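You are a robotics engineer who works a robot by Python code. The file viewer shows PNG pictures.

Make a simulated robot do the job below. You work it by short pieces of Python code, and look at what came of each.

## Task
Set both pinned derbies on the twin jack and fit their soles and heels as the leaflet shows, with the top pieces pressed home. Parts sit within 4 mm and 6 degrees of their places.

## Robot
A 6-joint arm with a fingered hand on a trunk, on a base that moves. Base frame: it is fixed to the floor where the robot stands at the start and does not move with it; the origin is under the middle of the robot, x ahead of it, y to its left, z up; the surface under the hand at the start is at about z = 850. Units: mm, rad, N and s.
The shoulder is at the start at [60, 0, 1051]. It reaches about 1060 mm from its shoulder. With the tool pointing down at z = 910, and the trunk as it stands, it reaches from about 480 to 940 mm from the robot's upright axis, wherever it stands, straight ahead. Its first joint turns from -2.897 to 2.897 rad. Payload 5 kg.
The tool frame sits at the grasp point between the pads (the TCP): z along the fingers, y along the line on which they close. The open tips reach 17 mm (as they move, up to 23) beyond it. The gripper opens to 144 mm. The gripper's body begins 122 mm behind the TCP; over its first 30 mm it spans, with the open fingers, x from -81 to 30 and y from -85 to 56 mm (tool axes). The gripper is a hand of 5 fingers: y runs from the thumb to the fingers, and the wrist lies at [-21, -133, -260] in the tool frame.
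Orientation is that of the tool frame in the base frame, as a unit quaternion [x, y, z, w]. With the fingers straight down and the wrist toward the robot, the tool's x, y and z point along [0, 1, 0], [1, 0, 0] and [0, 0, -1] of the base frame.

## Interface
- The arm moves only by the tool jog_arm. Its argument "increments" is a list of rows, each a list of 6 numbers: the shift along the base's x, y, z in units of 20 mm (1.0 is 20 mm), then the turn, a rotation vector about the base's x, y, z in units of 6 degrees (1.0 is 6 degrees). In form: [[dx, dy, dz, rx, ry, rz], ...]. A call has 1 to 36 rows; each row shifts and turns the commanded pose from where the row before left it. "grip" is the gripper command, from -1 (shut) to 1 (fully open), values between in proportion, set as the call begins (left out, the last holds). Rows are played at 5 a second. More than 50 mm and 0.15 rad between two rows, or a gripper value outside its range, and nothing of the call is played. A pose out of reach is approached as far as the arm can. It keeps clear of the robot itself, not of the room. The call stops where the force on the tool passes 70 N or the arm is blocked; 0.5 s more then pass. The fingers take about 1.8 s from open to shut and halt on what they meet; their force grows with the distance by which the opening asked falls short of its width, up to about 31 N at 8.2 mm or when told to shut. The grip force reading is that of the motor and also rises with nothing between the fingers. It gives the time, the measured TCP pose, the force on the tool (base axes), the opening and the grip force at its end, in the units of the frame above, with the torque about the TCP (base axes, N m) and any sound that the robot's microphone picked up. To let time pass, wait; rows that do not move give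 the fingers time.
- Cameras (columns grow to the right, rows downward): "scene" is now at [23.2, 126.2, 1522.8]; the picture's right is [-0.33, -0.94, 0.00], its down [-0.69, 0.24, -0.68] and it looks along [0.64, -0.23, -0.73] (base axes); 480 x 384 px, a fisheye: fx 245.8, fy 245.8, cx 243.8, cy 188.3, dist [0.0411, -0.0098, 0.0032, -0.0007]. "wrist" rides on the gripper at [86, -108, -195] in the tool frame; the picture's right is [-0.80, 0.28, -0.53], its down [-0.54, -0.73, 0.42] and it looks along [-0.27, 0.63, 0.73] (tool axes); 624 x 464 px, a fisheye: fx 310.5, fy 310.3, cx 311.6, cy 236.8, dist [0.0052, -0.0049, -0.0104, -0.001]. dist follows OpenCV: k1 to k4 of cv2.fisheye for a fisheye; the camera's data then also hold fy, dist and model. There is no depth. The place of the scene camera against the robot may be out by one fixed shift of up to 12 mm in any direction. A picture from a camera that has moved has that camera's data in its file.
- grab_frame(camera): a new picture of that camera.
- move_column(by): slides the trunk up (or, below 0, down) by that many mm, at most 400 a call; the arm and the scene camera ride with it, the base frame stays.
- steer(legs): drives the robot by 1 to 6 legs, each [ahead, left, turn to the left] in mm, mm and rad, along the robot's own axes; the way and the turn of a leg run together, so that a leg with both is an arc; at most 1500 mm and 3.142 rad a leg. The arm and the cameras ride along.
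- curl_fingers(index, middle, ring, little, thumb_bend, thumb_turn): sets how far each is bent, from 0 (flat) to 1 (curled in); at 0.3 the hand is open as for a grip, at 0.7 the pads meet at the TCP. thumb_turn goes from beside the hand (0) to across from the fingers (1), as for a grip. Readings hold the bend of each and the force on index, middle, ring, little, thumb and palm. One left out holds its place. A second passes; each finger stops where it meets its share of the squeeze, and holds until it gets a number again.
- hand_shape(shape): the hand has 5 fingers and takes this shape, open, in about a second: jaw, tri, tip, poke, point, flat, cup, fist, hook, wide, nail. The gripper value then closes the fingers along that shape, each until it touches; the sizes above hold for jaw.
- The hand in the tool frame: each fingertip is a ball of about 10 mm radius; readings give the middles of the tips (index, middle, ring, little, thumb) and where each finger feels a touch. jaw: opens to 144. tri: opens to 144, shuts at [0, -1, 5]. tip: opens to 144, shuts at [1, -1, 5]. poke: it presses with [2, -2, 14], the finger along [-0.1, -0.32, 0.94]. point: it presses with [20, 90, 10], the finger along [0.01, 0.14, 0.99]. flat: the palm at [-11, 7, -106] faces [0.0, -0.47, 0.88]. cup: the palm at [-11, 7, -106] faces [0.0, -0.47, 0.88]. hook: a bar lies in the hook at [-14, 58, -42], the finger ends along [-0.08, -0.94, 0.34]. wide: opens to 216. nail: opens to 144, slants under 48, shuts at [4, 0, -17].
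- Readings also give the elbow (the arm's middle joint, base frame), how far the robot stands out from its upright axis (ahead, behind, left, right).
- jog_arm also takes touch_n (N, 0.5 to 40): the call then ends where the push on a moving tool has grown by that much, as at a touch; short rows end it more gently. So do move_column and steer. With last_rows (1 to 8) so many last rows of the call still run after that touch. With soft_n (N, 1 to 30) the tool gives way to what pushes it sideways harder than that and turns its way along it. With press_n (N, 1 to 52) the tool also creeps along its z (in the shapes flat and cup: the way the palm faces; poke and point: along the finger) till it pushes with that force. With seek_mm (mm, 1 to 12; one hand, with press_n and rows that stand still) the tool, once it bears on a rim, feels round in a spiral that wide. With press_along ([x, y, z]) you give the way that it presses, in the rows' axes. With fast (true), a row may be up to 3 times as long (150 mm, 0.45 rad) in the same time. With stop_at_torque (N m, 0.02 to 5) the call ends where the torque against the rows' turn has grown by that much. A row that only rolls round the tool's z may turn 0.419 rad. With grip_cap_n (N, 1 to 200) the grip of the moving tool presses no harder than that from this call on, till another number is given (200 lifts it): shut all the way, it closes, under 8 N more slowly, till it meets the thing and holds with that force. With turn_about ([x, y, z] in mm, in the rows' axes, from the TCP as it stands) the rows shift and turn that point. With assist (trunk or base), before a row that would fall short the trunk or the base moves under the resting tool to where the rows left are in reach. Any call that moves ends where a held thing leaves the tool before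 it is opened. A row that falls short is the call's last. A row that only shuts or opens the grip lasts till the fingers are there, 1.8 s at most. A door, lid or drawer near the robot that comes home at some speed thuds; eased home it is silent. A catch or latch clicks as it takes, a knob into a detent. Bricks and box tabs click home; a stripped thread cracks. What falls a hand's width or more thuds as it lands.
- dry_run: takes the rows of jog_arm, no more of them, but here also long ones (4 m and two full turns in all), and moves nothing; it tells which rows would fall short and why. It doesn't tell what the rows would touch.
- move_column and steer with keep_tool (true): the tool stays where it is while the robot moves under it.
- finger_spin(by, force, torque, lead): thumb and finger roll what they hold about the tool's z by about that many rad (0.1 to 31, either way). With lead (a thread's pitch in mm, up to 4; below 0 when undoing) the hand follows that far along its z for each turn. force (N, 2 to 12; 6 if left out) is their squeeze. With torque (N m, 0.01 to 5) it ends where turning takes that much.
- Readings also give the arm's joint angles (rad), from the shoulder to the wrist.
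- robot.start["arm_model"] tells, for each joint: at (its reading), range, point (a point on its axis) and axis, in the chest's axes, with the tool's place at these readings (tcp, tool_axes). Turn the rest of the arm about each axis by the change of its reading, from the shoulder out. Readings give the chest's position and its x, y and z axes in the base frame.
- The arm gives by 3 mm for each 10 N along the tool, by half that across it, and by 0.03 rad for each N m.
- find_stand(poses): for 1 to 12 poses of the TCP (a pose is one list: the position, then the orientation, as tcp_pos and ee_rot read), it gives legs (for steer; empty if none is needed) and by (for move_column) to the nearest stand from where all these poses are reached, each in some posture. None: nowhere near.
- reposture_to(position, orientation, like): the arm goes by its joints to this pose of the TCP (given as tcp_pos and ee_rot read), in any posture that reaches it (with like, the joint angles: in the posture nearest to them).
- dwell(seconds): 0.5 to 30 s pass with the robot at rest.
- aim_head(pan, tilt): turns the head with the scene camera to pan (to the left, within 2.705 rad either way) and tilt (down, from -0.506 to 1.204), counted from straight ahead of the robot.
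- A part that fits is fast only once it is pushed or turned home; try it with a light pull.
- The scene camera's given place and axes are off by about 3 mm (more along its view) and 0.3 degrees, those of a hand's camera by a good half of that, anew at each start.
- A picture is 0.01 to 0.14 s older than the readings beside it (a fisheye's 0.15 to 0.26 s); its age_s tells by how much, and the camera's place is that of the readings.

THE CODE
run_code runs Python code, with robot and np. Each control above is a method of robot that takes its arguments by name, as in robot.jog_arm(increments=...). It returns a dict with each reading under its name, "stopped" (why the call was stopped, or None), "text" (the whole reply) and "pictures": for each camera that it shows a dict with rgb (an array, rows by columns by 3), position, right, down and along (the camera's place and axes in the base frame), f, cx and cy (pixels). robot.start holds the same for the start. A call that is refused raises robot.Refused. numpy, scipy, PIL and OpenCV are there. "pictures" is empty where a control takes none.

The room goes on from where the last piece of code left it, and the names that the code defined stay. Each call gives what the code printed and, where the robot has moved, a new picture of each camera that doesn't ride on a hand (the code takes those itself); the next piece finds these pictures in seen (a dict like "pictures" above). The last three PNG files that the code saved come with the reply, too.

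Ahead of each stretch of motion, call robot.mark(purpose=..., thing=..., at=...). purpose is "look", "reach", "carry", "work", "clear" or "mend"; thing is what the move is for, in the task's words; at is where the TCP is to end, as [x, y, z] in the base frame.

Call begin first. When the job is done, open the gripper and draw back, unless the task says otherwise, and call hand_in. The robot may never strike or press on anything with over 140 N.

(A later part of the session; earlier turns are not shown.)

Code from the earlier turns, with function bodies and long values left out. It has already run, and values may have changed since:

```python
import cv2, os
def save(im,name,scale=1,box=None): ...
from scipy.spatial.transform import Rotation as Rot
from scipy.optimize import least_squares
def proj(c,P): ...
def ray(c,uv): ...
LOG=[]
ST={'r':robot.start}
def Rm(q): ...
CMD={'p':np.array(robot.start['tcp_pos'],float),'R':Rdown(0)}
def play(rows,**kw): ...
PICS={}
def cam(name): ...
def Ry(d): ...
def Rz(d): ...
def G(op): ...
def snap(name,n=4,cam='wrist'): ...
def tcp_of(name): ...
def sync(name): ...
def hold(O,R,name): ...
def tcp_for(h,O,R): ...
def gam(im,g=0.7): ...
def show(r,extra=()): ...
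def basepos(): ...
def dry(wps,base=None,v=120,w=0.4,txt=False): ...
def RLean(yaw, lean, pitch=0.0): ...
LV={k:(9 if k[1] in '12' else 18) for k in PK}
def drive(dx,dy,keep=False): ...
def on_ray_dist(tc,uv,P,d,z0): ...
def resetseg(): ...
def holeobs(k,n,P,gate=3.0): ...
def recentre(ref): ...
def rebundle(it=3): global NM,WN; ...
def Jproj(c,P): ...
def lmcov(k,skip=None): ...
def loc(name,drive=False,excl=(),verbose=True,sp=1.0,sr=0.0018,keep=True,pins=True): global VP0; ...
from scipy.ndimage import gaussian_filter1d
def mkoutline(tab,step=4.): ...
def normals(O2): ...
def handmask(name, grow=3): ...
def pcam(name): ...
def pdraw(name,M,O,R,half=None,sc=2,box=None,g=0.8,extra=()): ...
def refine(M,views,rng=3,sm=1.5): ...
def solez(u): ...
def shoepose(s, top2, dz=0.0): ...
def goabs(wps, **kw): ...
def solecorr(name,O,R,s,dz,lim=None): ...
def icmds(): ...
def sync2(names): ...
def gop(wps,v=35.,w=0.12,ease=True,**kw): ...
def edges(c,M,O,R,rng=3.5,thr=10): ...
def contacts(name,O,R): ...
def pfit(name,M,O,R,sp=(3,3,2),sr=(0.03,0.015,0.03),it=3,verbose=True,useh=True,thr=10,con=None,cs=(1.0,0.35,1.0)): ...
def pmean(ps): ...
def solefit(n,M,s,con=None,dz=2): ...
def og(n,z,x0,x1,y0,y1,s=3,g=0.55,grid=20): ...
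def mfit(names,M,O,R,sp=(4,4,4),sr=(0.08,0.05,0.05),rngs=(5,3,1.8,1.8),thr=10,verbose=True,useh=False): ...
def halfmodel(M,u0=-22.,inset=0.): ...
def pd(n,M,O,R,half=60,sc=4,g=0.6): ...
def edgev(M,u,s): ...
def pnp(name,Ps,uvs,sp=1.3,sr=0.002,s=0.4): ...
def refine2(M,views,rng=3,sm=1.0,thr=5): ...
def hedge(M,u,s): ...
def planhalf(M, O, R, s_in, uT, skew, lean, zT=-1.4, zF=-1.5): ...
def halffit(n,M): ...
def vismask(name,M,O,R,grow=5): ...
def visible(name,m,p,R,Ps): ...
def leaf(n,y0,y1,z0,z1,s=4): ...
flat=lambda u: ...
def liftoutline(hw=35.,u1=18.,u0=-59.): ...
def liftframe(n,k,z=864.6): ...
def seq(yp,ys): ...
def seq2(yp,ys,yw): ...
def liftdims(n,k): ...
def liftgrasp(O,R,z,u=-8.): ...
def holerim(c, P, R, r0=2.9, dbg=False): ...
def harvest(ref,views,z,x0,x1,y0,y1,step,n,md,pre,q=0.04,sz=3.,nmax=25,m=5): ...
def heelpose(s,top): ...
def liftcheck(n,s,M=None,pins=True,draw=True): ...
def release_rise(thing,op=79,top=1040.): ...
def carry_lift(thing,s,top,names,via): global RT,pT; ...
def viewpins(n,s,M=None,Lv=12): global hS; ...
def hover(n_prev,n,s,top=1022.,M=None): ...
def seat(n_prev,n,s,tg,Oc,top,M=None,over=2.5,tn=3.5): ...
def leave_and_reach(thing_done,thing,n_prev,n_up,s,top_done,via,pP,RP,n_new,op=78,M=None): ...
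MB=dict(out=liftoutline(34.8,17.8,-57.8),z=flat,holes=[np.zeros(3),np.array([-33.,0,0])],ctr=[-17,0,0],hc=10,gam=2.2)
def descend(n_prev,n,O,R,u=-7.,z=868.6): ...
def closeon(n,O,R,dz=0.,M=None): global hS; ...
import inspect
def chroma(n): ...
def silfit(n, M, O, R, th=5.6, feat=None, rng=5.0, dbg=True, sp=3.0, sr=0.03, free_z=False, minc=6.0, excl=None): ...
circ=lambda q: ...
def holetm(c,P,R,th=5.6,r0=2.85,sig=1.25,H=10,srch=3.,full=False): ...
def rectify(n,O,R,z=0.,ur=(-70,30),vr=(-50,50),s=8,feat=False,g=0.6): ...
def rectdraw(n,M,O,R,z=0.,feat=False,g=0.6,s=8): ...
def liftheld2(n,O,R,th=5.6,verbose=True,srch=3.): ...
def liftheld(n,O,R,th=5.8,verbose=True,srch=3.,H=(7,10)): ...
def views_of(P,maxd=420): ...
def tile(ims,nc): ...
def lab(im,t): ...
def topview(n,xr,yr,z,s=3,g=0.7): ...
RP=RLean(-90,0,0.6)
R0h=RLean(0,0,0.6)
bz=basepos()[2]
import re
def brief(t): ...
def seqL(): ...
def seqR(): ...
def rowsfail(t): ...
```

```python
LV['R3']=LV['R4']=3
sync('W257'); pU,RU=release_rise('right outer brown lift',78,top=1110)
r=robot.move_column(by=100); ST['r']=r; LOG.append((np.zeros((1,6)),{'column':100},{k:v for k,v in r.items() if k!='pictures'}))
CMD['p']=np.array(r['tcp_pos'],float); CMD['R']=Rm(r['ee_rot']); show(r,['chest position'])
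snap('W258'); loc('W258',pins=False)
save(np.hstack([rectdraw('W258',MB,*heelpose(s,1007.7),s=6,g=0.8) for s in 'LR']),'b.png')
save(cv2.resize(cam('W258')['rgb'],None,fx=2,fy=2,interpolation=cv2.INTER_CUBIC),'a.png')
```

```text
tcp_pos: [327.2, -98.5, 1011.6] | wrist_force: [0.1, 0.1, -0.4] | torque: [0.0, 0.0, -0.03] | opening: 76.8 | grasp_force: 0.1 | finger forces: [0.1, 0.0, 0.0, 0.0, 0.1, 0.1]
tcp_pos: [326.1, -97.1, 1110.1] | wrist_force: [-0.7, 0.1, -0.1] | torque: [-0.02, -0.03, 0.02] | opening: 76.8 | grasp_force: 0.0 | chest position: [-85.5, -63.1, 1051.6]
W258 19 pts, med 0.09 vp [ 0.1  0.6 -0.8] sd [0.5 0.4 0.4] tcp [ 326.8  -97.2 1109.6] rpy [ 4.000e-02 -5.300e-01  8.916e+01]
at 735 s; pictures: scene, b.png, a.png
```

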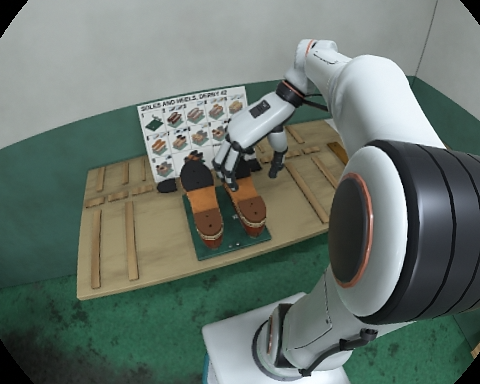

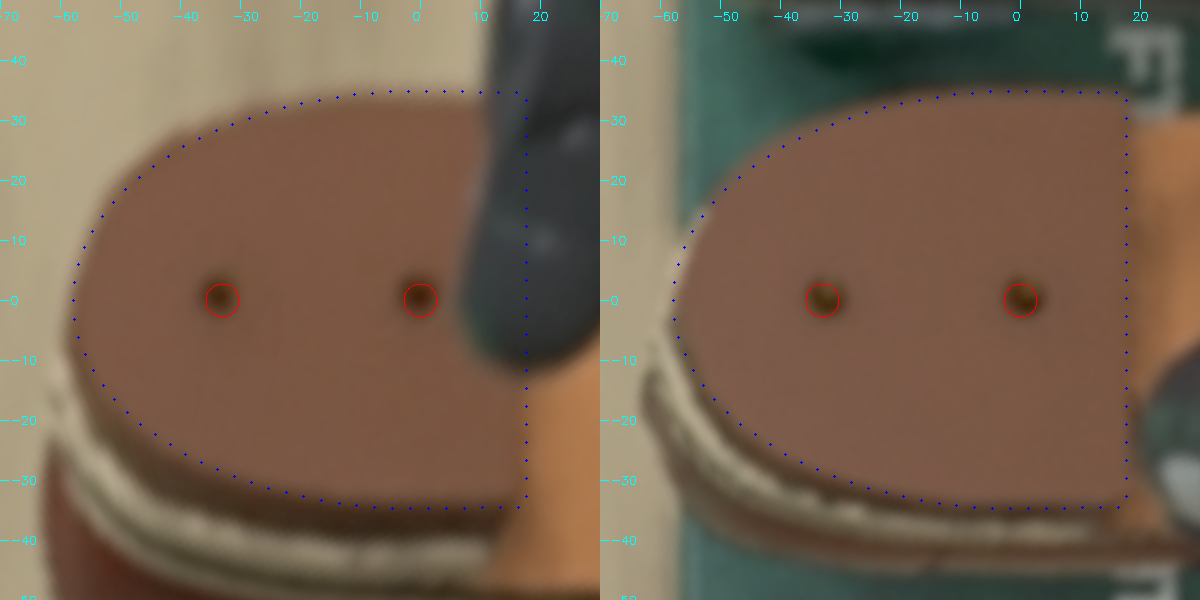

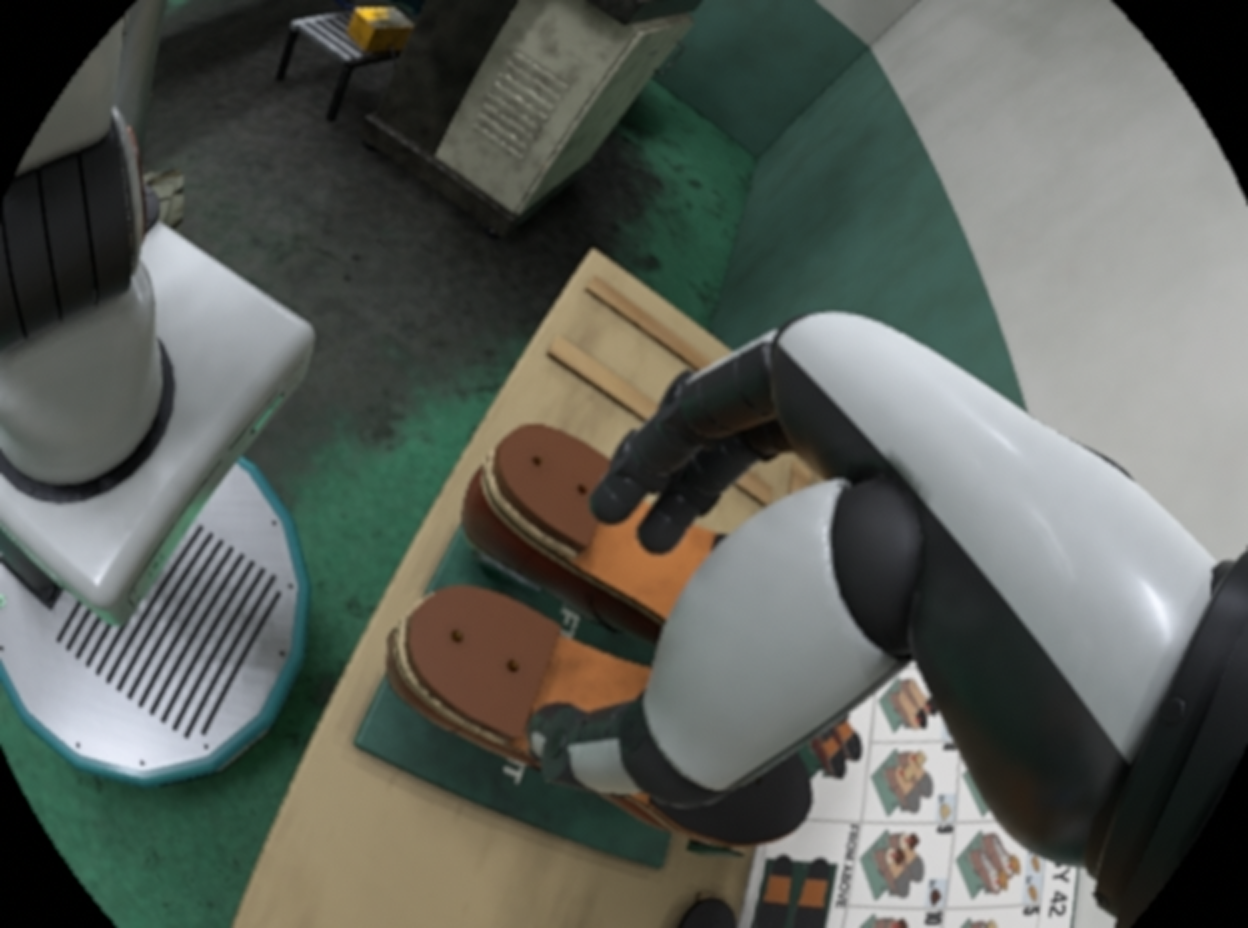

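```python
from scipy.interpolate import CubicSpline
def mkout(par,n=40):
    # par: breast u, end u, half widths at the knots; symmetric outline
    ub,ue=par[:2]; ang=np.radians([0,15,32,50,70,90]); r=np.array(par[2:7]); uc=-20.
    rr=np.r_[uc-ue,r]
    a=np.radians(np.linspace(2,90,22)); rs=CubicSpline(ang,rr)(a); side_=np.c_[uc-rs*np.cos(a),rs*np.sin(a)]
    us=np.linspace(uc,ub-2.5,12)[1:]; vs=CubicSpline([uc,-8,4,ub],[rr[-1],*par[7:10]])(us)
    h=np.vstack([side_,np.c_[us,vs]]); T_=np.gradient(h,axis=0); N_=np.c_[-T_[:,1],T_[:,0]]; N_/=np.linalg.norm(N_,axis=1)[:,None]
    vb=np.linspace(1.5,par[9]-3,10); o=np.vstack([h,h*[1,-1],np.c_[np.full(10,ub),vb],np.c_[np.full(10,ub),-vb]])
    N=np.vstack([N_,N_*[1,-1],np.tile([1.,0],(20,1))]); return o,N
def darkedges(n,o,N,O,R,th,rng=3.5,gm=1.6,minr=1.35,usemask=True):
    c=pcam(n); L=(c['rgb'].astype(np.float32).mean(2)/255)**gm; t=np.arange(-rng,rng+.01,0.1)
    Nw=np.c_[N,np.zeros(len(o))]@R.T; P=O+np.c_[o,np.zeros(len(o))]@R.T
    facing=((c['position']-P)*Nw).sum(1)>0; P=P-np.where(facing,th,0)[:,None]*R[:,2]
    uv=proj(c,(P[:,None]+t[None,:,None]*Nw[:,None]).reshape(-1,3)).reshape(len(o),len(t),2).astype(np.float32)
    I=cv2.remap(L,uv[...,0],uv[...,1],cv2.INTER_CUBIC); hm=cv2.remap(c['hm'].astype(np.uint8),uv[...,0],uv[...,1],cv2.INTER_NEAREST,borderValue=1)
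    pts=[]
    for i in range(len(o)):
        if (usemask and hm[i].any()) or np.hypot(*(uv[i].mean(0)-[312,237]))>325 or uv[i].min()<3 or uv[i][:,1].max()>460: continue
        g=gaussian_filter1d(I[i],3,order=1); j=np.argmax(g)
        if j<6 or j>len(t)-7: continue
        lo,hi=I[i][max(j-18,0)],I[i][min(j+18,len(t)-1)]
        if hi<minr**gm*lo: continue
        k=slice(max(j-10,0),j+11); gg=np.clip(g[k]-0.5*g[j],0,None); off=(gg*t[k]).sum()/gg.sum()
        pts.append((i,facing[i],ray(c,proj(c,P[i]+off*Nw[i]))))
    return c['position'],pts
def darkres(cp,pts,o,N,O,R,th):
    if not pts: return np.zeros(0)
    i=np.array([p[0] for p in pts]); f=np.array([p[1] for p in pts]); d=np.array([p[2] for p in pts])@R; cl=(cp-O)@R
    z=np.where(f,-th,0.); q=cl[:2]+d[:,:2]*((z-cl[2])/d[:,2])[:,None]
    return ((q-o[i])*N[i]).sum(1)
VW={'R':['W11','W222','W223','W221','W229','W230','W228','W46','W38','W40','W56'],'L':['W4','W96','W107','W132','W210','W209','W237','W236']}
par=np.array([17.6,-57.4,36.2,35.3,33.8,32.3,31.8,33.2,33.5,32.8]); pose={'R':[623.7,-224.7,-90.],'L':[623.7,110.6,-90.]}; zt,th=864.3,6.
for it in range(4):
    o,N=mkout(par); obs=[(s,n,*darkedges(n,o,N,np.r_[pose[s][:2],zt],Rz(pose[s][2]),th)) for s in VW for n in VW[s]]
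    def f(x):
        p=np.r_[17.6,x[:9]]; o,N=mkout(p); ps={'R':x[9:12],'L':x[12:15]}; e=[]
        for k,(s,n,cp,pts) in enumerate(obs): e.append(darkres(cp+np.r_[x[17+2*k:19+2*k],0],pts,o,N,np.r_[ps[s][:2],x[15]],Rz(ps[s][2]),x[16]))
        return np.r_[np.concatenate(e),x[17:]*0.8]
    x=least_squares(f,np.r_[par[1:],pose['R'],pose['L'],zt,th,np.zeros(2*len(obs))],loss='soft_l1',f_scale=0.25)
    par=np.r_[17.6,x.x[:9]]; pose={'R':x.x[9:12],'L':x.x[12:15]}; zt,th=x.x[15:17]
    print(par.round(2),pose['R'].round(2),pose['L'].round(2),round(zt,2),round(th,2),np.median(abs(x.fun)).round(2),len(x.fun))
print(x.x[17:].reshape(-1,2).round(1).tolist())
o,N=mkout(par); MT=dict(out=o,N=N,z=MB['z'],holes=[],ctr=[-17,0,0],th=th); TP={s:(np.r_[pose[s][:2],zt],Rz(pose[s][2])) for s in 'LR'}
save(tile([lab(rectdraw(n,MT,*TP[s],s=5,g=0.6),n) for s,n in (('R','W222'),('R','W230'),('R','W40'),('L','W4'),('L','W132'),('L','W237'))],3),'a.png')
```

```text
[ 17.6  -58.61  37.13  36.17  34.27  32.46  33.23  34.34  34.35  34.2 ] [ 623.75 -225.48  -89.54] [623.91 110.24 -89.74] 865.06 6.31 0.15 1390
[ 17.6  -58.79  37.28  36.32  34.41  32.63  33.52  34.54  34.59  34.33] [ 623.93 -225.55  -89.37] [624.14 110.04 -89.48] 864.88 6.15 0.2 1433
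[ 17.6  -58.94  37.43  36.45  34.5   32.73  33.7   34.61  34.64  34.37] [ 624.01 -225.6   -89.35] [624.22 109.83 -89.46] 864.69 6.07 0.22 1438
[ 17.6  -58.99  37.46  36.49  34.55  32.76  33.74  34.63  34.67  34.33] [ 624.02 -225.62  -89.36] [624.26 109.77 -89.49] 864.64 6.04 0.23 1439
[[-0.5, 0.3], [0.0, -0.0], [0.0, -0.0], [-0.1, -0.1], [0.2, -0.2], [0.5, -0.1], [-0.0, -0.5], [0.3, -0.3], [-0.1, 0.5], [-0.4, 0.3], [0.1, 0.1], [-0.2, -0.0], [0.2, 0.1], [0.1, -0.0], [-0.1, -0.3], [-0.4, 0.0], [-0.3, 0.1], [0.3, -0.0], [0.3, 0.1]]
at 735 s; pictures: a.png
```

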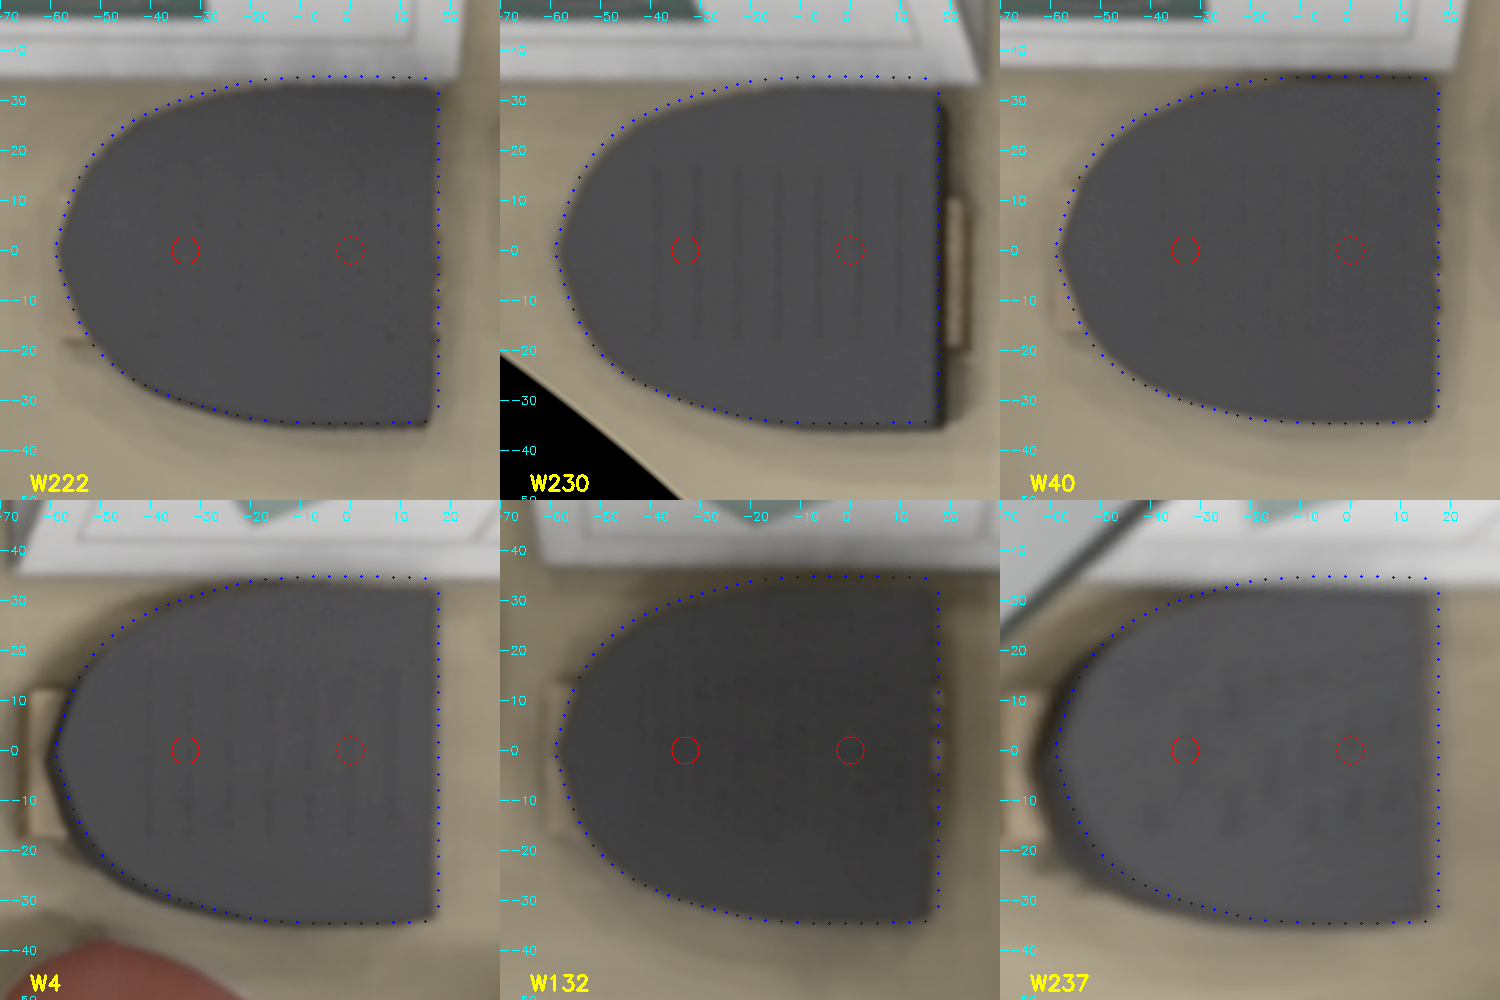

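```python
from scipy.special import erf
def prof(n,O,R,p0,p1,nrm,rng=7,z=0.):
    c=cam(n); t=np.arange(-rng,rng+.01,0.1); s_=np.linspace(0,1,40)[:,None]
    P=np.array(p0)*(1-s_)+np.array(p1)*s_; Q=P[:,None]+t[None,:,None]*np.array(nrm); Q=O+np.concatenate([Q,np.full(Q.shape[:2]+(1,),z)],-1)@R.T
    uv=proj(c,Q.reshape(-1,3)).reshape(40,len(t),2).astype(np.float32)
    return t,cv2.remap(c['rgb'].astype(np.float32),uv[...,0],uv[...,1],cv2.INTER_CUBIC).mean((0,2))
for n,s,p0,p1,nr in (('W4','L',[17.6,-28],[17.6,25],[1,0]),('W96','L',[17.6,-28],[17.6,25],[1,0]),('W11','R',[17.6,-28],[17.6,15],[1,0]),('W230','R',[-5,34],[14,34],[0,1]),('W222','R',[-5,34],[14,34],[0,1])):
    t,I=prof(n,*TP[s],p0,p1,nr,rng=5); out=[]
    for gm in (0.7,1.0,1.3,1.6,2.2):
        g=lambda x:255*np.clip((x[0]/255)**gm+((x[1]/255)**gm*(1+x[4]*t)-(x[0]/255)**gm)*0.5*(1+erf((t-x[2])/x[3]/1.414)),1e-6,9)**(1/gm)-I
        o=least_squares(g,[I[0],I[-1],0,1,0]); out.append((gm,round(o.x[2],2),round(o.x[3],2),round(o.fun.std(),2)))
    print(n,I[0].round(),I[-1].round(),[tuple(map(float,a)) for a in out])
```

```text
W4 38.0 95.0 [(0.7, -0.13, 0.89, 0.52), (1.0, -0.06, 0.88, 0.49), (1.3, 0.01, 0.88, 0.48), (1.6, 0.08, 0.88, 0.46), (2.2, 0.21, 0.87, 0.43)]
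W96 37.0 83.0 [(0.7, -0.15, 1.24, 0.5), (1.0, -0.05, 1.23, 0.48), (1.3, 0.05, 1.23, 0.46), (1.6, 0.15, 1.23, 0.43), (2.2, 0.34, 1.22, 0.39)]
W11 32.0 86.0 [(0.7, 0.11, 0.68, 0.39), (1.0, 0.16, 0.67, 0.37), (1.3, 0.22, 0.67, 0.36), (1.6, 0.27, 0.67, 0.34), (2.2, 0.37, 0.66, 0.32)]
W230 35.0 127.0 [(0.7, -0.64, 0.91, 0.67), (1.0, -0.55, 0.9, 0.64), (1.3, -0.47, 0.89, 0.61), (1.6, -0.39, 0.88, 0.59), (2.2, -0.24, 0.87, 0.57)]
W222 29.0 113.0 [(0.7, -0.18, 0.91, 0.77), (1.0, -0.09, 0.9, 0.73), (1.3, 0.01, 0.89, 0.69), (1.6, 0.09, 0.88, 0.66), (2.2, 0.25, 0.87, 0.61)]
at 735 s; pictures: none, as the robot has not moved
```

```python
def topfit(n,O,R,M=None,free=(1,1,0,0,0,1),sp=(3,3,1.),sr=(2,2,3.),rng=3.5,it=3,grow=False,verbose=True,sel=None,minr=1.3,th=None,usemask=True,gm=1.8):
    M=M or MT; o,N=M['out'],M['N']; th=th or M['th']; O=np.array(O,float); R=np.array(R,float); O0,R0_=O.copy(),R.copy(); ctr=np.array([-17.,0,0]); fr=np.array(free,float); x=np.zeros(7)
    def pose(x):
        Rn=R0_@Rot.from_rotvec(np.radians(x[3:6]*fr[3:])).as_matrix(); return O0+R0_@(ctr+x[:3]*fr[:3])-Rn@ctr,Rn
    for k in range(it):
        cp,pts=darkedges(n,o,N,O,R,th,rng=rng if k==0 else 3.,minr=minr,usemask=usemask,gm=gm)
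        if sel: pts=[p for p in pts if sel(o[p[0]])]
        f=lambda x:np.r_[(darkres(cp,pts,o,N,*pose(x),th)-x[6]*grow)/0.5,x[:3]/sp,x[3:6]/sr,x[6]/1.]
        x=least_squares(f,x,loss='soft_l1',f_scale=0.6).x; O,R=pose(x)
    e=darkres(cp,pts,o,N,O,R,th)-x[6]*grow
    if verbose: print(n,'n',len(pts),'med',np.median(abs(e)).round(2),'chg',(x[:6]*fr).round(2),'grow',(x[6]*grow).round(2),'O',O.round(2),'rpy',Rot.from_matrix(R).as_euler('xyz',degrees=True).round(2))
    ST['pts']=[(o[p[0]],ee) for p,ee in zip(pts,e)]
    return O,R
for n,Og in (('W236',[643,407.7]),('W237',[643,407.7]),('W244',[643,407.7]),('W252',[642.7,-521.7]),('W236',[642.7,307.5]),('W228',[643,-422])):
    O,R,dd=liftheld(n,np.r_[Og,864.6],Rz(-90),verbose=False); print(Og,round(dd,2),end=' '); topfit(n,O,R,grow=True,minr=1.2)
    P=np.array([p[0] for p in ST['pts']]); e=np.array([p[1] for p in ST['pts']]); print('    breast',np.median(e[P[:,0]>17]).round(2) if (P[:,0]>17).any() else None,'end',np.median(e[P[:,0]<-54]).round(2))
for s in 'LR':
    for n in VW[s][:5]: topfit(n,*TP[s],grow=True)
```

```text
[643, 407.7] 33.3 W236 n 58 med 0.13 chg [ 0.64  0.67  0.    0.   -0.    0.77] grow 0.34 O [643.85 406.94 864.6 ] rpy [  0.     0.   -89.65]
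    breast 0.09 end 0.02
[643, 407.7] 33.0 W237 n 69 med 0.14 chg [ 0.86  0.44  0.    0.   -0.    0.8 ] grow 0.29 O [643.59 406.82 864.6 ] rpy [  0.     0.   -89.33]
    breast 0.68 end 0.04
[643, 407.7] 33.22 W244 n 51 med 0.18 chg [ 0.24  0.83  0.    0.    0.   -0.42] grow 0.13 O [643.69 407.49 864.6 ] rpy [  0.     0.   -90.47]
    breast 0.05 end -0.09
[642.7, -521.7] 33.01 W252 n 68 med 0.24 chg [ 0.77  0.26  0.   -0.    0.    0.53] grow 0.3 O [ 643.14 -522.48  864.6 ] rpy [  0.     0.   -89.79]
    breast 0.09 end 0.08
[642.7, 307.5] 32.56 W236 n 62 med 0.16 chg [ 0.35  0.8  -0.    0.   -0.    0.61] grow 0.17 O [643.7  307.11 864.6 ] rpy [  0.     0.   -90.02]
    breast -0.05 end -0.17
[643, -422] 33.31 W228 n 67 med 0.16 chg [ 0.71  0.29  0.    0.   -0.    0.18] grow 0.17 O [ 643.14 -422.48  864.6 ] rpy [  0.    0.  -90.1]
    breast 0.15 end 0.12
W4 n 78 med 0.15 chg [-0.17  0.44  0.   -0.   -0.   -0.55] grow 0.38 O [624.53 109.94 864.64] rpy [  0.     0.   -90.04]
W96 n 80 med 0.27 chg [ 0.01 -0.23  0.   -0.   -0.   -0.35] grow -0.01 O [623.92 109.76 864.64] rpy [  0.     0.   -89.84]
W107 n 82 med 0.27 chg [-0.01 -0.25  0.   -0.   -0.   -0.34] grow -0.09 O [623.9  109.78 864.64] rpy [  0.     0.   -89.83]
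W132 n 74 med 0.29 chg [ 0.98  0.67  0.   -0.    0.    1.87] grow 1.12 O [625.49 108.81 864.64] rpy [  0.     0.   -87.62]
W210 n 77 med 0.41 chg [ 1.5   1.08 -0.    0.    0.    0.3 ] grow 1.4 O [625.44 108.28 864.64] rpy [  0.     0.   -89.19]
W11 n 53 med 0.09 chg [ 0.18  0.67 -0.    0.   -0.   -0.66] grow 0.28 O [ 624.5  -225.79  864.64] rpy [  0.     0.   -90.02]
W222 n 85 med 0.13 chg [-0.12 -0.03 -0.   -0.    0.   -0.19] grow -0.11 O [ 623.94 -225.5   864.64] rpy [  0.     0.   -89.55]
W223 n 84 med 0.12 chg [-0.1  -0.05 -0.   -0.    0.   -0.29] grow -0.11 O [ 623.89 -225.52  864.64] rpy [  0.     0.   -89.65]
W221 n 84 med 0.18 chg [0.01 0.11 0.   0.   0.   0.68] grow 0.09 O [ 624.33 -225.62  864.64] rpy [  0.     0.   -88.69]
W229 n 82 med 0.08 chg [-0.37 -0.25  0.   -0.   -0.   -0.15] grow -0.15 O [ 623.72 -225.26  864.64] rpy [  0.     0.   -89.51]
at 735 s; pictures: none, as the robot has not moved
```

```python
MT['out']=MT['out']+[0.55,0]; TP={s:(O_-R_[:,0]*0.55,Rz(-89.8)) for s,(O_,R_) in TP.items()}; print(TP['L'][0],TP['R'][0])
pGL=np.array([617.3,130.0,870.6]); RP=RLean(-90,0,0.6)
robot.mark(purpose='reach',thing='left top piece',at=pGL.round(0).tolist())
r=drive(-62,178); show(r,['robot x, y, heading','chest position'])
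w=[(np.array((450,100,1075.)),RLean(0,0,.6)),(np.array((600,150,1020.)),RLean(-75,0,.6)),(np.array((617,136,975.)),RP),(pGL+[0,1,55],RP)]
t=dry(w+[(pGL,RP)]); print(t); assert t.startswith('every')
r=gop(w,v=36,w=0.14,grip=G(84)); show(r,['fingertips','joint angles','elbow'])
snap('W259'); loc('W259',drive=True,pins=False)
O,R=topfit('W259',*TP['L']); print(contacts('W259',O,R).round(1))
save(pdraw('W259',MT,O,R,g=0.7),'a.png')
```

```text
[624.25020491 110.32379498 864.63616665] [ 624.01814551 -225.06839625  864.63616665]
tcp_pos: [263.2, 78.6, 1111.1] | wrist_force: [-0.9, -0.5, 0.5] | torque: [0.01, 0.01, 0.01] | opening: 76.9 | grasp_force: 0.1 | robot x, y, heading: [-148.4, 111.0, -0.002] | chest position: [-147.7, 113.0, 1050.3]
every row is in reach
tcp_pos: [616.6, 131.2, 926.2] | wrist_force: [0.4, -0.1, -0.4] | torque: [-0.01, 0.0, -0.02] | opening: 82.7 | grasp_force: 0.1 | fingertips: [[11.6, 52.4, 5.8], [-13.0, 52.4, 4.4], [-36.5, -9.3, -78.6], [-51.0, -12.4, -87.8], [0.4, -52.8, 4.5]] | joint angles: [-0.22, 0.853, 0.0, 0.979, -1.199, 1.803, 1.337] | elbow: [196.8, 177.0, 1255.7]
W259 33 pts, med 0.17 vp [-0.   0.1 -0.4] sd [0.1 0.1 0.2] tcp [617.5 131.6 925.3] rpy [ -0.24  -0.36 -89.98] 
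W259 n 56 med 0.14 chg [-0.24 -0.81  0.    0.    0.   -0.16] grow 0.0 O [623.39 110.56 864.64] rpy [  0.     0.   -89.96]
[[ 31.4   5.7  55.2]
 [ 31.4 -18.9  56.7]
 [-73.8  -5.4  55.8]]
at 742 s; pictures: scene, a.png
```

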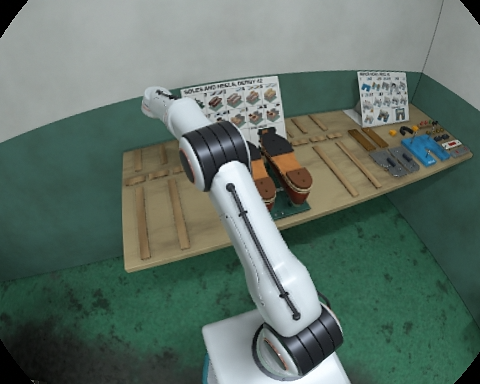

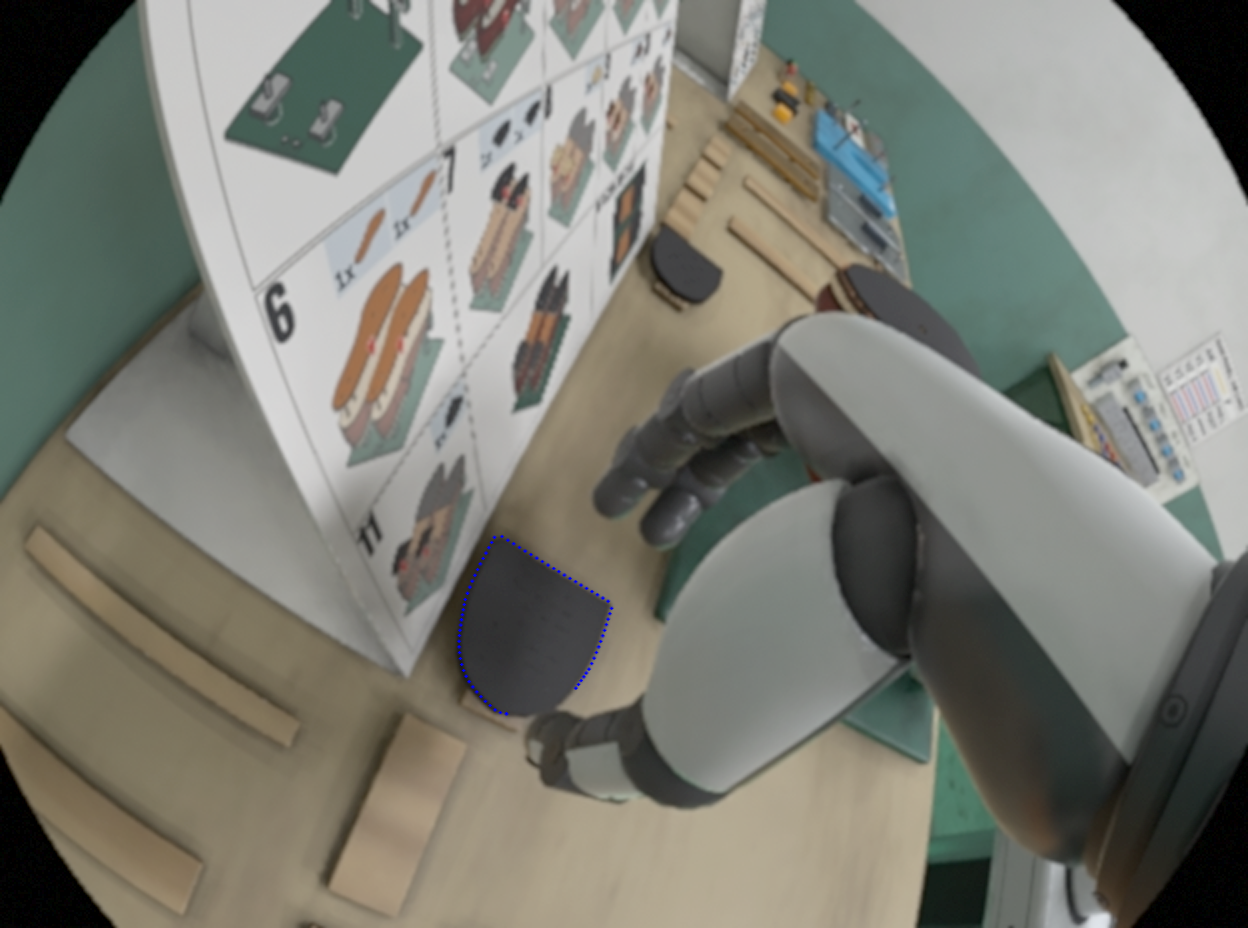

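```python
TP['L']=(np.array([623.7,110.45,864.6]),Rz(-89.9))
sync('W259'); pGL=np.array([616.6,130.9,871.8])
r=gop([(pGL+[0,0,8],RP)],v=5,ease=False,touch_n=2.5); show(r,['touch'])
if not r['stopped']:
    r=gop([(pGL,RP)],v=2.7,ease=False,touch_n=2.5); show(r,['touch','fingertips'])
snap('W260'); loc('W260',pins=False)
O,R=topfit('W260',*TP['L']); print(contacts('W260',O,R).round(1))
save(pdraw('W260',MT,O,R,g=0.7),'a.png')
```

```text
tcp_pos: [615.7, 129.4, 879.5] | wrist_force: [-0.1, -1.0, 0.0] | torque: [0.0, -0.04, 0.02] | opening: 82.7 | grasp_force: 0.0
tcp_pos: [616.5, 129.2, 871.5] | wrist_force: [-0.6, -0.4, -1.1] | torque: [-0.03, 0.0, -0.03] | opening: 82.7 | grasp_force: 0.1 | fingertips: [[11.6, 52.4, 5.8], [-13.0, 52.4, 4.4], [-36.5, -9.3, -78.6], [-51.0, -12.4, -87.8], [0.4, -52.8, 4.5]]
W260 24 pts, med 0.18 vp [ 0.4 -0.3 -0. ] sd [0.1 0.1 0.1] tcp [616.9 128.7 871. ] rpy [  0.2   -0.61 -89.93] 
W260 n 41 med 0.18 chg [ 0.21 -0.68  0.    0.    0.   -0.79] grow 0.0 O [622.79 110.24 864.6 ] rpy [  0.     0.   -90.69]
[[ 33.9   6.2   1.2]
 [ 34.3 -18.4   2.5]
 [-71.1  -6.4   1.3]]
at 746 s; pictures: scene, a.png
```

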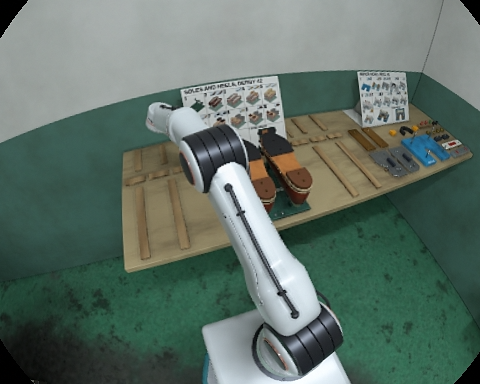

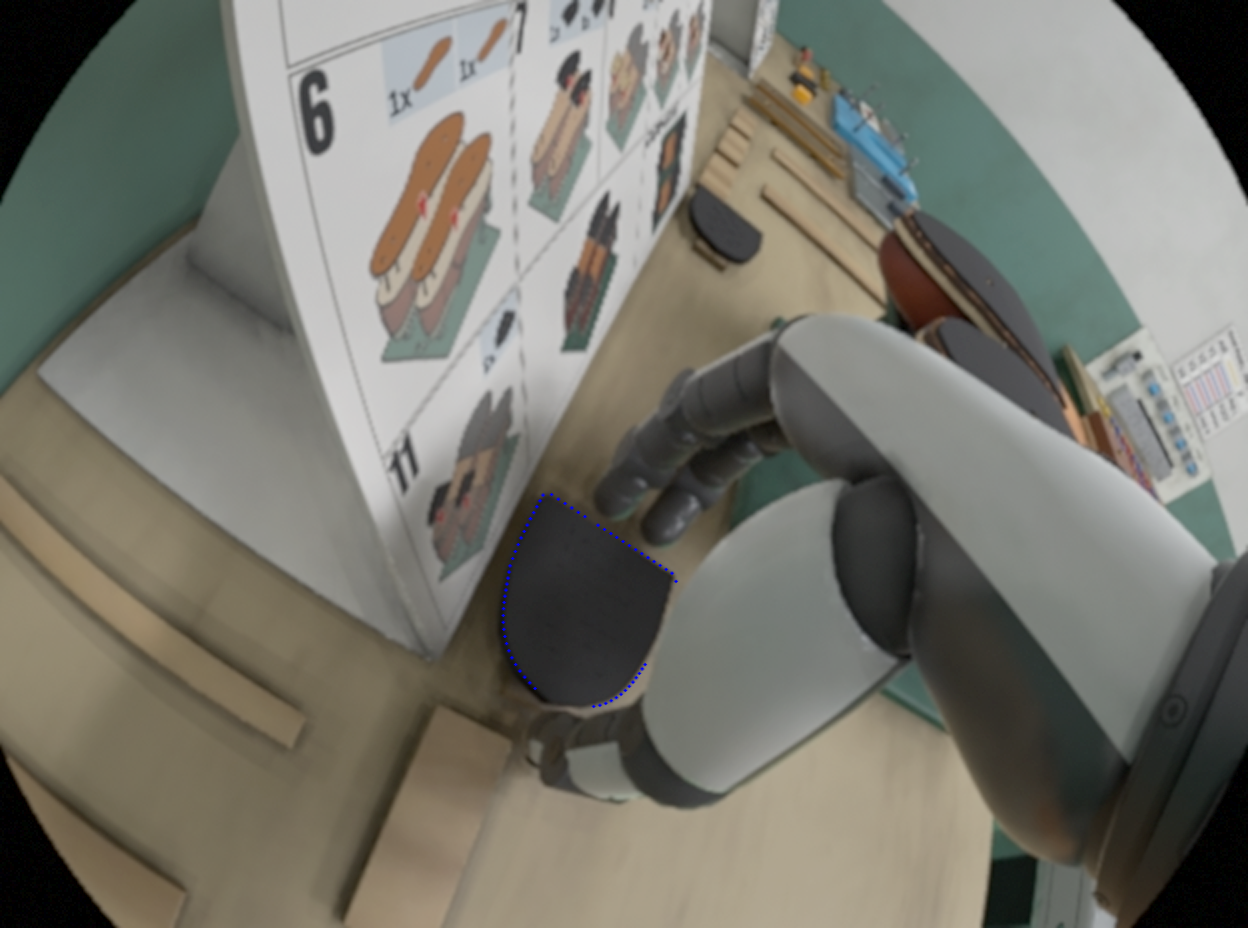

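```python
rows=np.zeros((4,6)); rows[0,1]=1.5/20; rows[0,2]=0.5/20
r=play(rows,grip=G(58),grip_cap_n=8); show(r,['finger forces','touch','fingertips'])
snap('W261'); loc('W261',pins=False)
O,R=topfit('W261',O,R); print(contacts('W261',O,R).round(1))
p_,R_=tcp_of('W261'); print([None if t is None else ((p_+R_@np.array(t)-O)@R).round(1).tolist() for t in r['touch']])
save(pd('W261',MT,O,R,half=80,sc=5,g=0.6),'a.png')
```

```text
tcp_pos: [616.4, 131.1, 871.3] | wrist_force: [-1.2, 0.3, 0.6] | torque: [0.0, 0.02, 0.02] | opening: 69.3 | grasp_force: 8.2 | finger forces: [4.0, 3.3, 0.0, 0.1, 7.1, 0.0] | touch: [[11.9, 36.9, 7.1], [-11.4, 37.0, 6.5], None, None, [2.6, -36.5, 7.6]] | fingertips: [[11.6, 44.6, 5.3], [-11.6, 44.8, 4.9], [-36.0, -9.5, -87.0], [-51.2, -10.1, -95.1], [0.3, -45.4, 4.2]]
W261 24 pts, med 0.18 vp [-0.2 -0.6  0.5] sd [0.1 0.1 0.1] tcp [616.5 130.5 871.6] rpy [  0.21  -0.57 -89.92] 
W261 n 29 med 0.23 chg [ 0.53  0.42 -0.    0.    0.   -1.15] grow 0.0 O [622.86 109.71 864.6 ] rpy [  0.     0.   -91.84]
[[ 23.7   6.1   2.2]
 [ 24.6 -17.1   2.5]
 [-65.9  -8.2   2.3]]
[[16.0, 6.2, 0.3], [16.9, -17.1, 0.8], None, None, [-57.1, -5.6, -1.0]]
at 748 s; pictures: scene, a.png
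```

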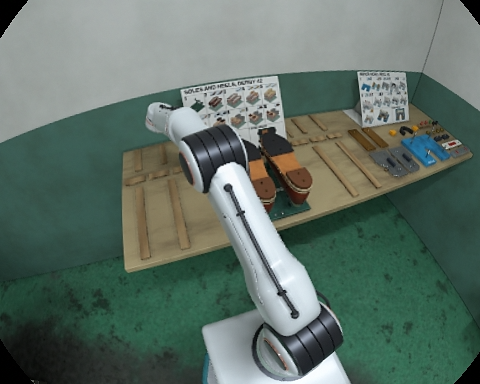

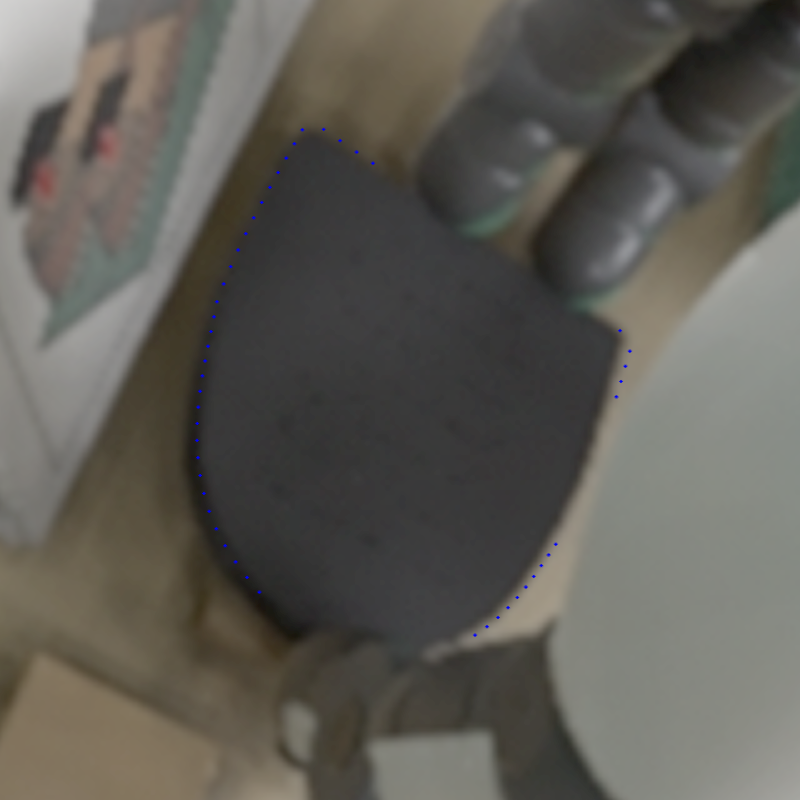

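```python
hS=hold(O,R,'W261'); print(hS[0])
pT,RT=tcp_for(hS,*heelpose('L',1014))
robot.mark(purpose='carry',thing='left top piece',at=pT.round(0).tolist())
sync('W261'); r=gop([(CMD['p']+[0,0,5],CMD['R']),(CMD['p']+[-2,0,18],CMD['R'])],v=6,ease=False); show(r,['finger forces','touch','fingertips'])
snap('W262'); loc('W262',pins=False)
p_,R_=tcp_of('W262'); O0=p_+R_@hS[0]; O,R=topfit('W262',O0,R_@hS[1]); print(contacts('W262',O,R).round(1))
save(pd('W262',MT,O,R,half=80,sc=5,g=0.6),'a.png')
```

```text
[ 6.26456962 20.72250645  7.20668431]
tcp_pos: [613.4, 130.2, 891.0] | wrist_force: [0.4, -0.2, 0.6] | torque: [-0.01, -0.02, -0.04] | opening: 55.7 | grasp_force: 1.5 | finger forces: [1.8, 0.3, 0.0, 0.1, 2.1, 0.0] | touch: [[13.3, 30.7, 8.0], None, None, None, [4.4, -44.6, 16.7]] | fingertips: [[11.5, 39.0, 5.9], [-12.4, 38.6, 5.4], [-34.8, -6.8, -89.5], [-50.5, -9.0, -98.4], [-0.2, -38.8, 3.9]]
W262 29 pts, med 0.16 vp [0.6 0.6 0.3] sd [0.1 0.1 0.1] tcp [614.8 130.9 890.2] rpy [  0.19  -0.57 -89.9 ] 
W262 n 29 med 0.35 chg [ 0.06  2.33  0.    0.    0.   -6.81] grow 0.0 O [621.45 110.16 883.21] rpy [-2.000e-02 -0.000e+00 -9.863e+01]
[[ 17.4   7.6   1.5]
 [ 20.6 -16.    1.9]
 [-57.8 -15.7   2.7]]
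at 749 s; pictures: scene, a.png
```

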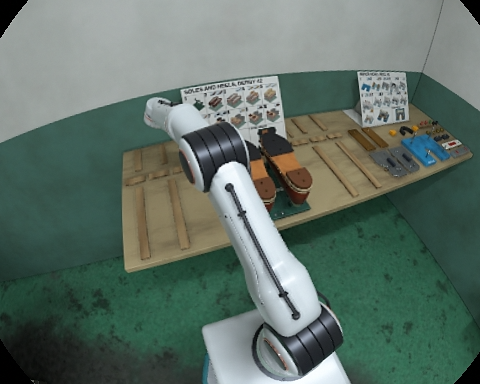

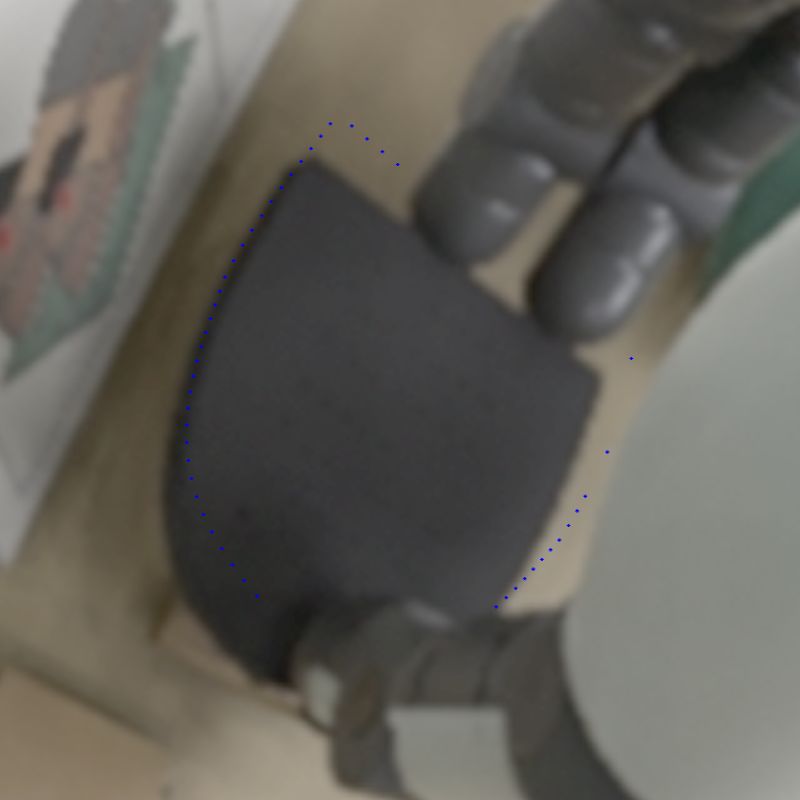

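```python
snap('W263'); loc('W263',pins=False)
best=[]
for pit in (-5,-10,-15):
    Rg=Rz(-92)@Ry(pit); Og=np.array([622.,116.,882.5])-Rg@np.array([0,0,0.])
    O,R=topfit('W263',Og,Rg,free=(1,1,1,1,1,1),sp=(5,5,2),sr=(6,6,5),rng=6,it=5,usemask=False,sel=lambda q:not(q[0]<-45 and q[1]<3) and not (q[0]>17 and -26<q[1]<16))
print(contacts('W263',O,R).round(1),(O+R@np.array([-58.4,0,0])).round(1),(O+R@np.array([18,0,0])).round(1))
save(pd('W263',MT,O,R,half=80,sc=5,g=0.6),'a.png')
save(cv2.resize(gam(cam('W263')['rgb'],0.7),None,fx=2,fy=2,interpolation=cv2.INTER_CUBIC),'b.png')
```

```text
W263 30 pts, med 0.15 vp [0.6 0.6 0.3] sd [0.1 0.1 0.1] tcp [614.8 130.9 890.2] rpy [  0.19  -0.57 -89.9 ] 
W263 n 55 med 0.1 chg [-0.42 -0.56 -3.83  8.4  -1.71  0.91] grow 0.0 O [621.68 116.16 879.17] rpy [  8.32  -6.77 -91.22]
W263 n 55 med 0.11 chg [-0.69 -0.57 -2.33  8.45  3.19  0.58] grow 0.0 O [621.67 116.15 879.16] rpy [  8.33  -6.86 -91.19]
W263 n 55 med 0.11 chg [-0.8  -0.6  -0.9   8.43  8.11  0.22] grow 0.0 O [621.64 116.1  879.08] rpy [  8.29  -6.94 -91.18]
[[ 24.7   5.6   1.9]
 [ 24.8 -18.    5.7]
 [-52.2  -6.2  14.3]] [622.8 174.1 872. ] [621.3  98.2 881.3]
at 749 s; pictures: a.png, b.png
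```

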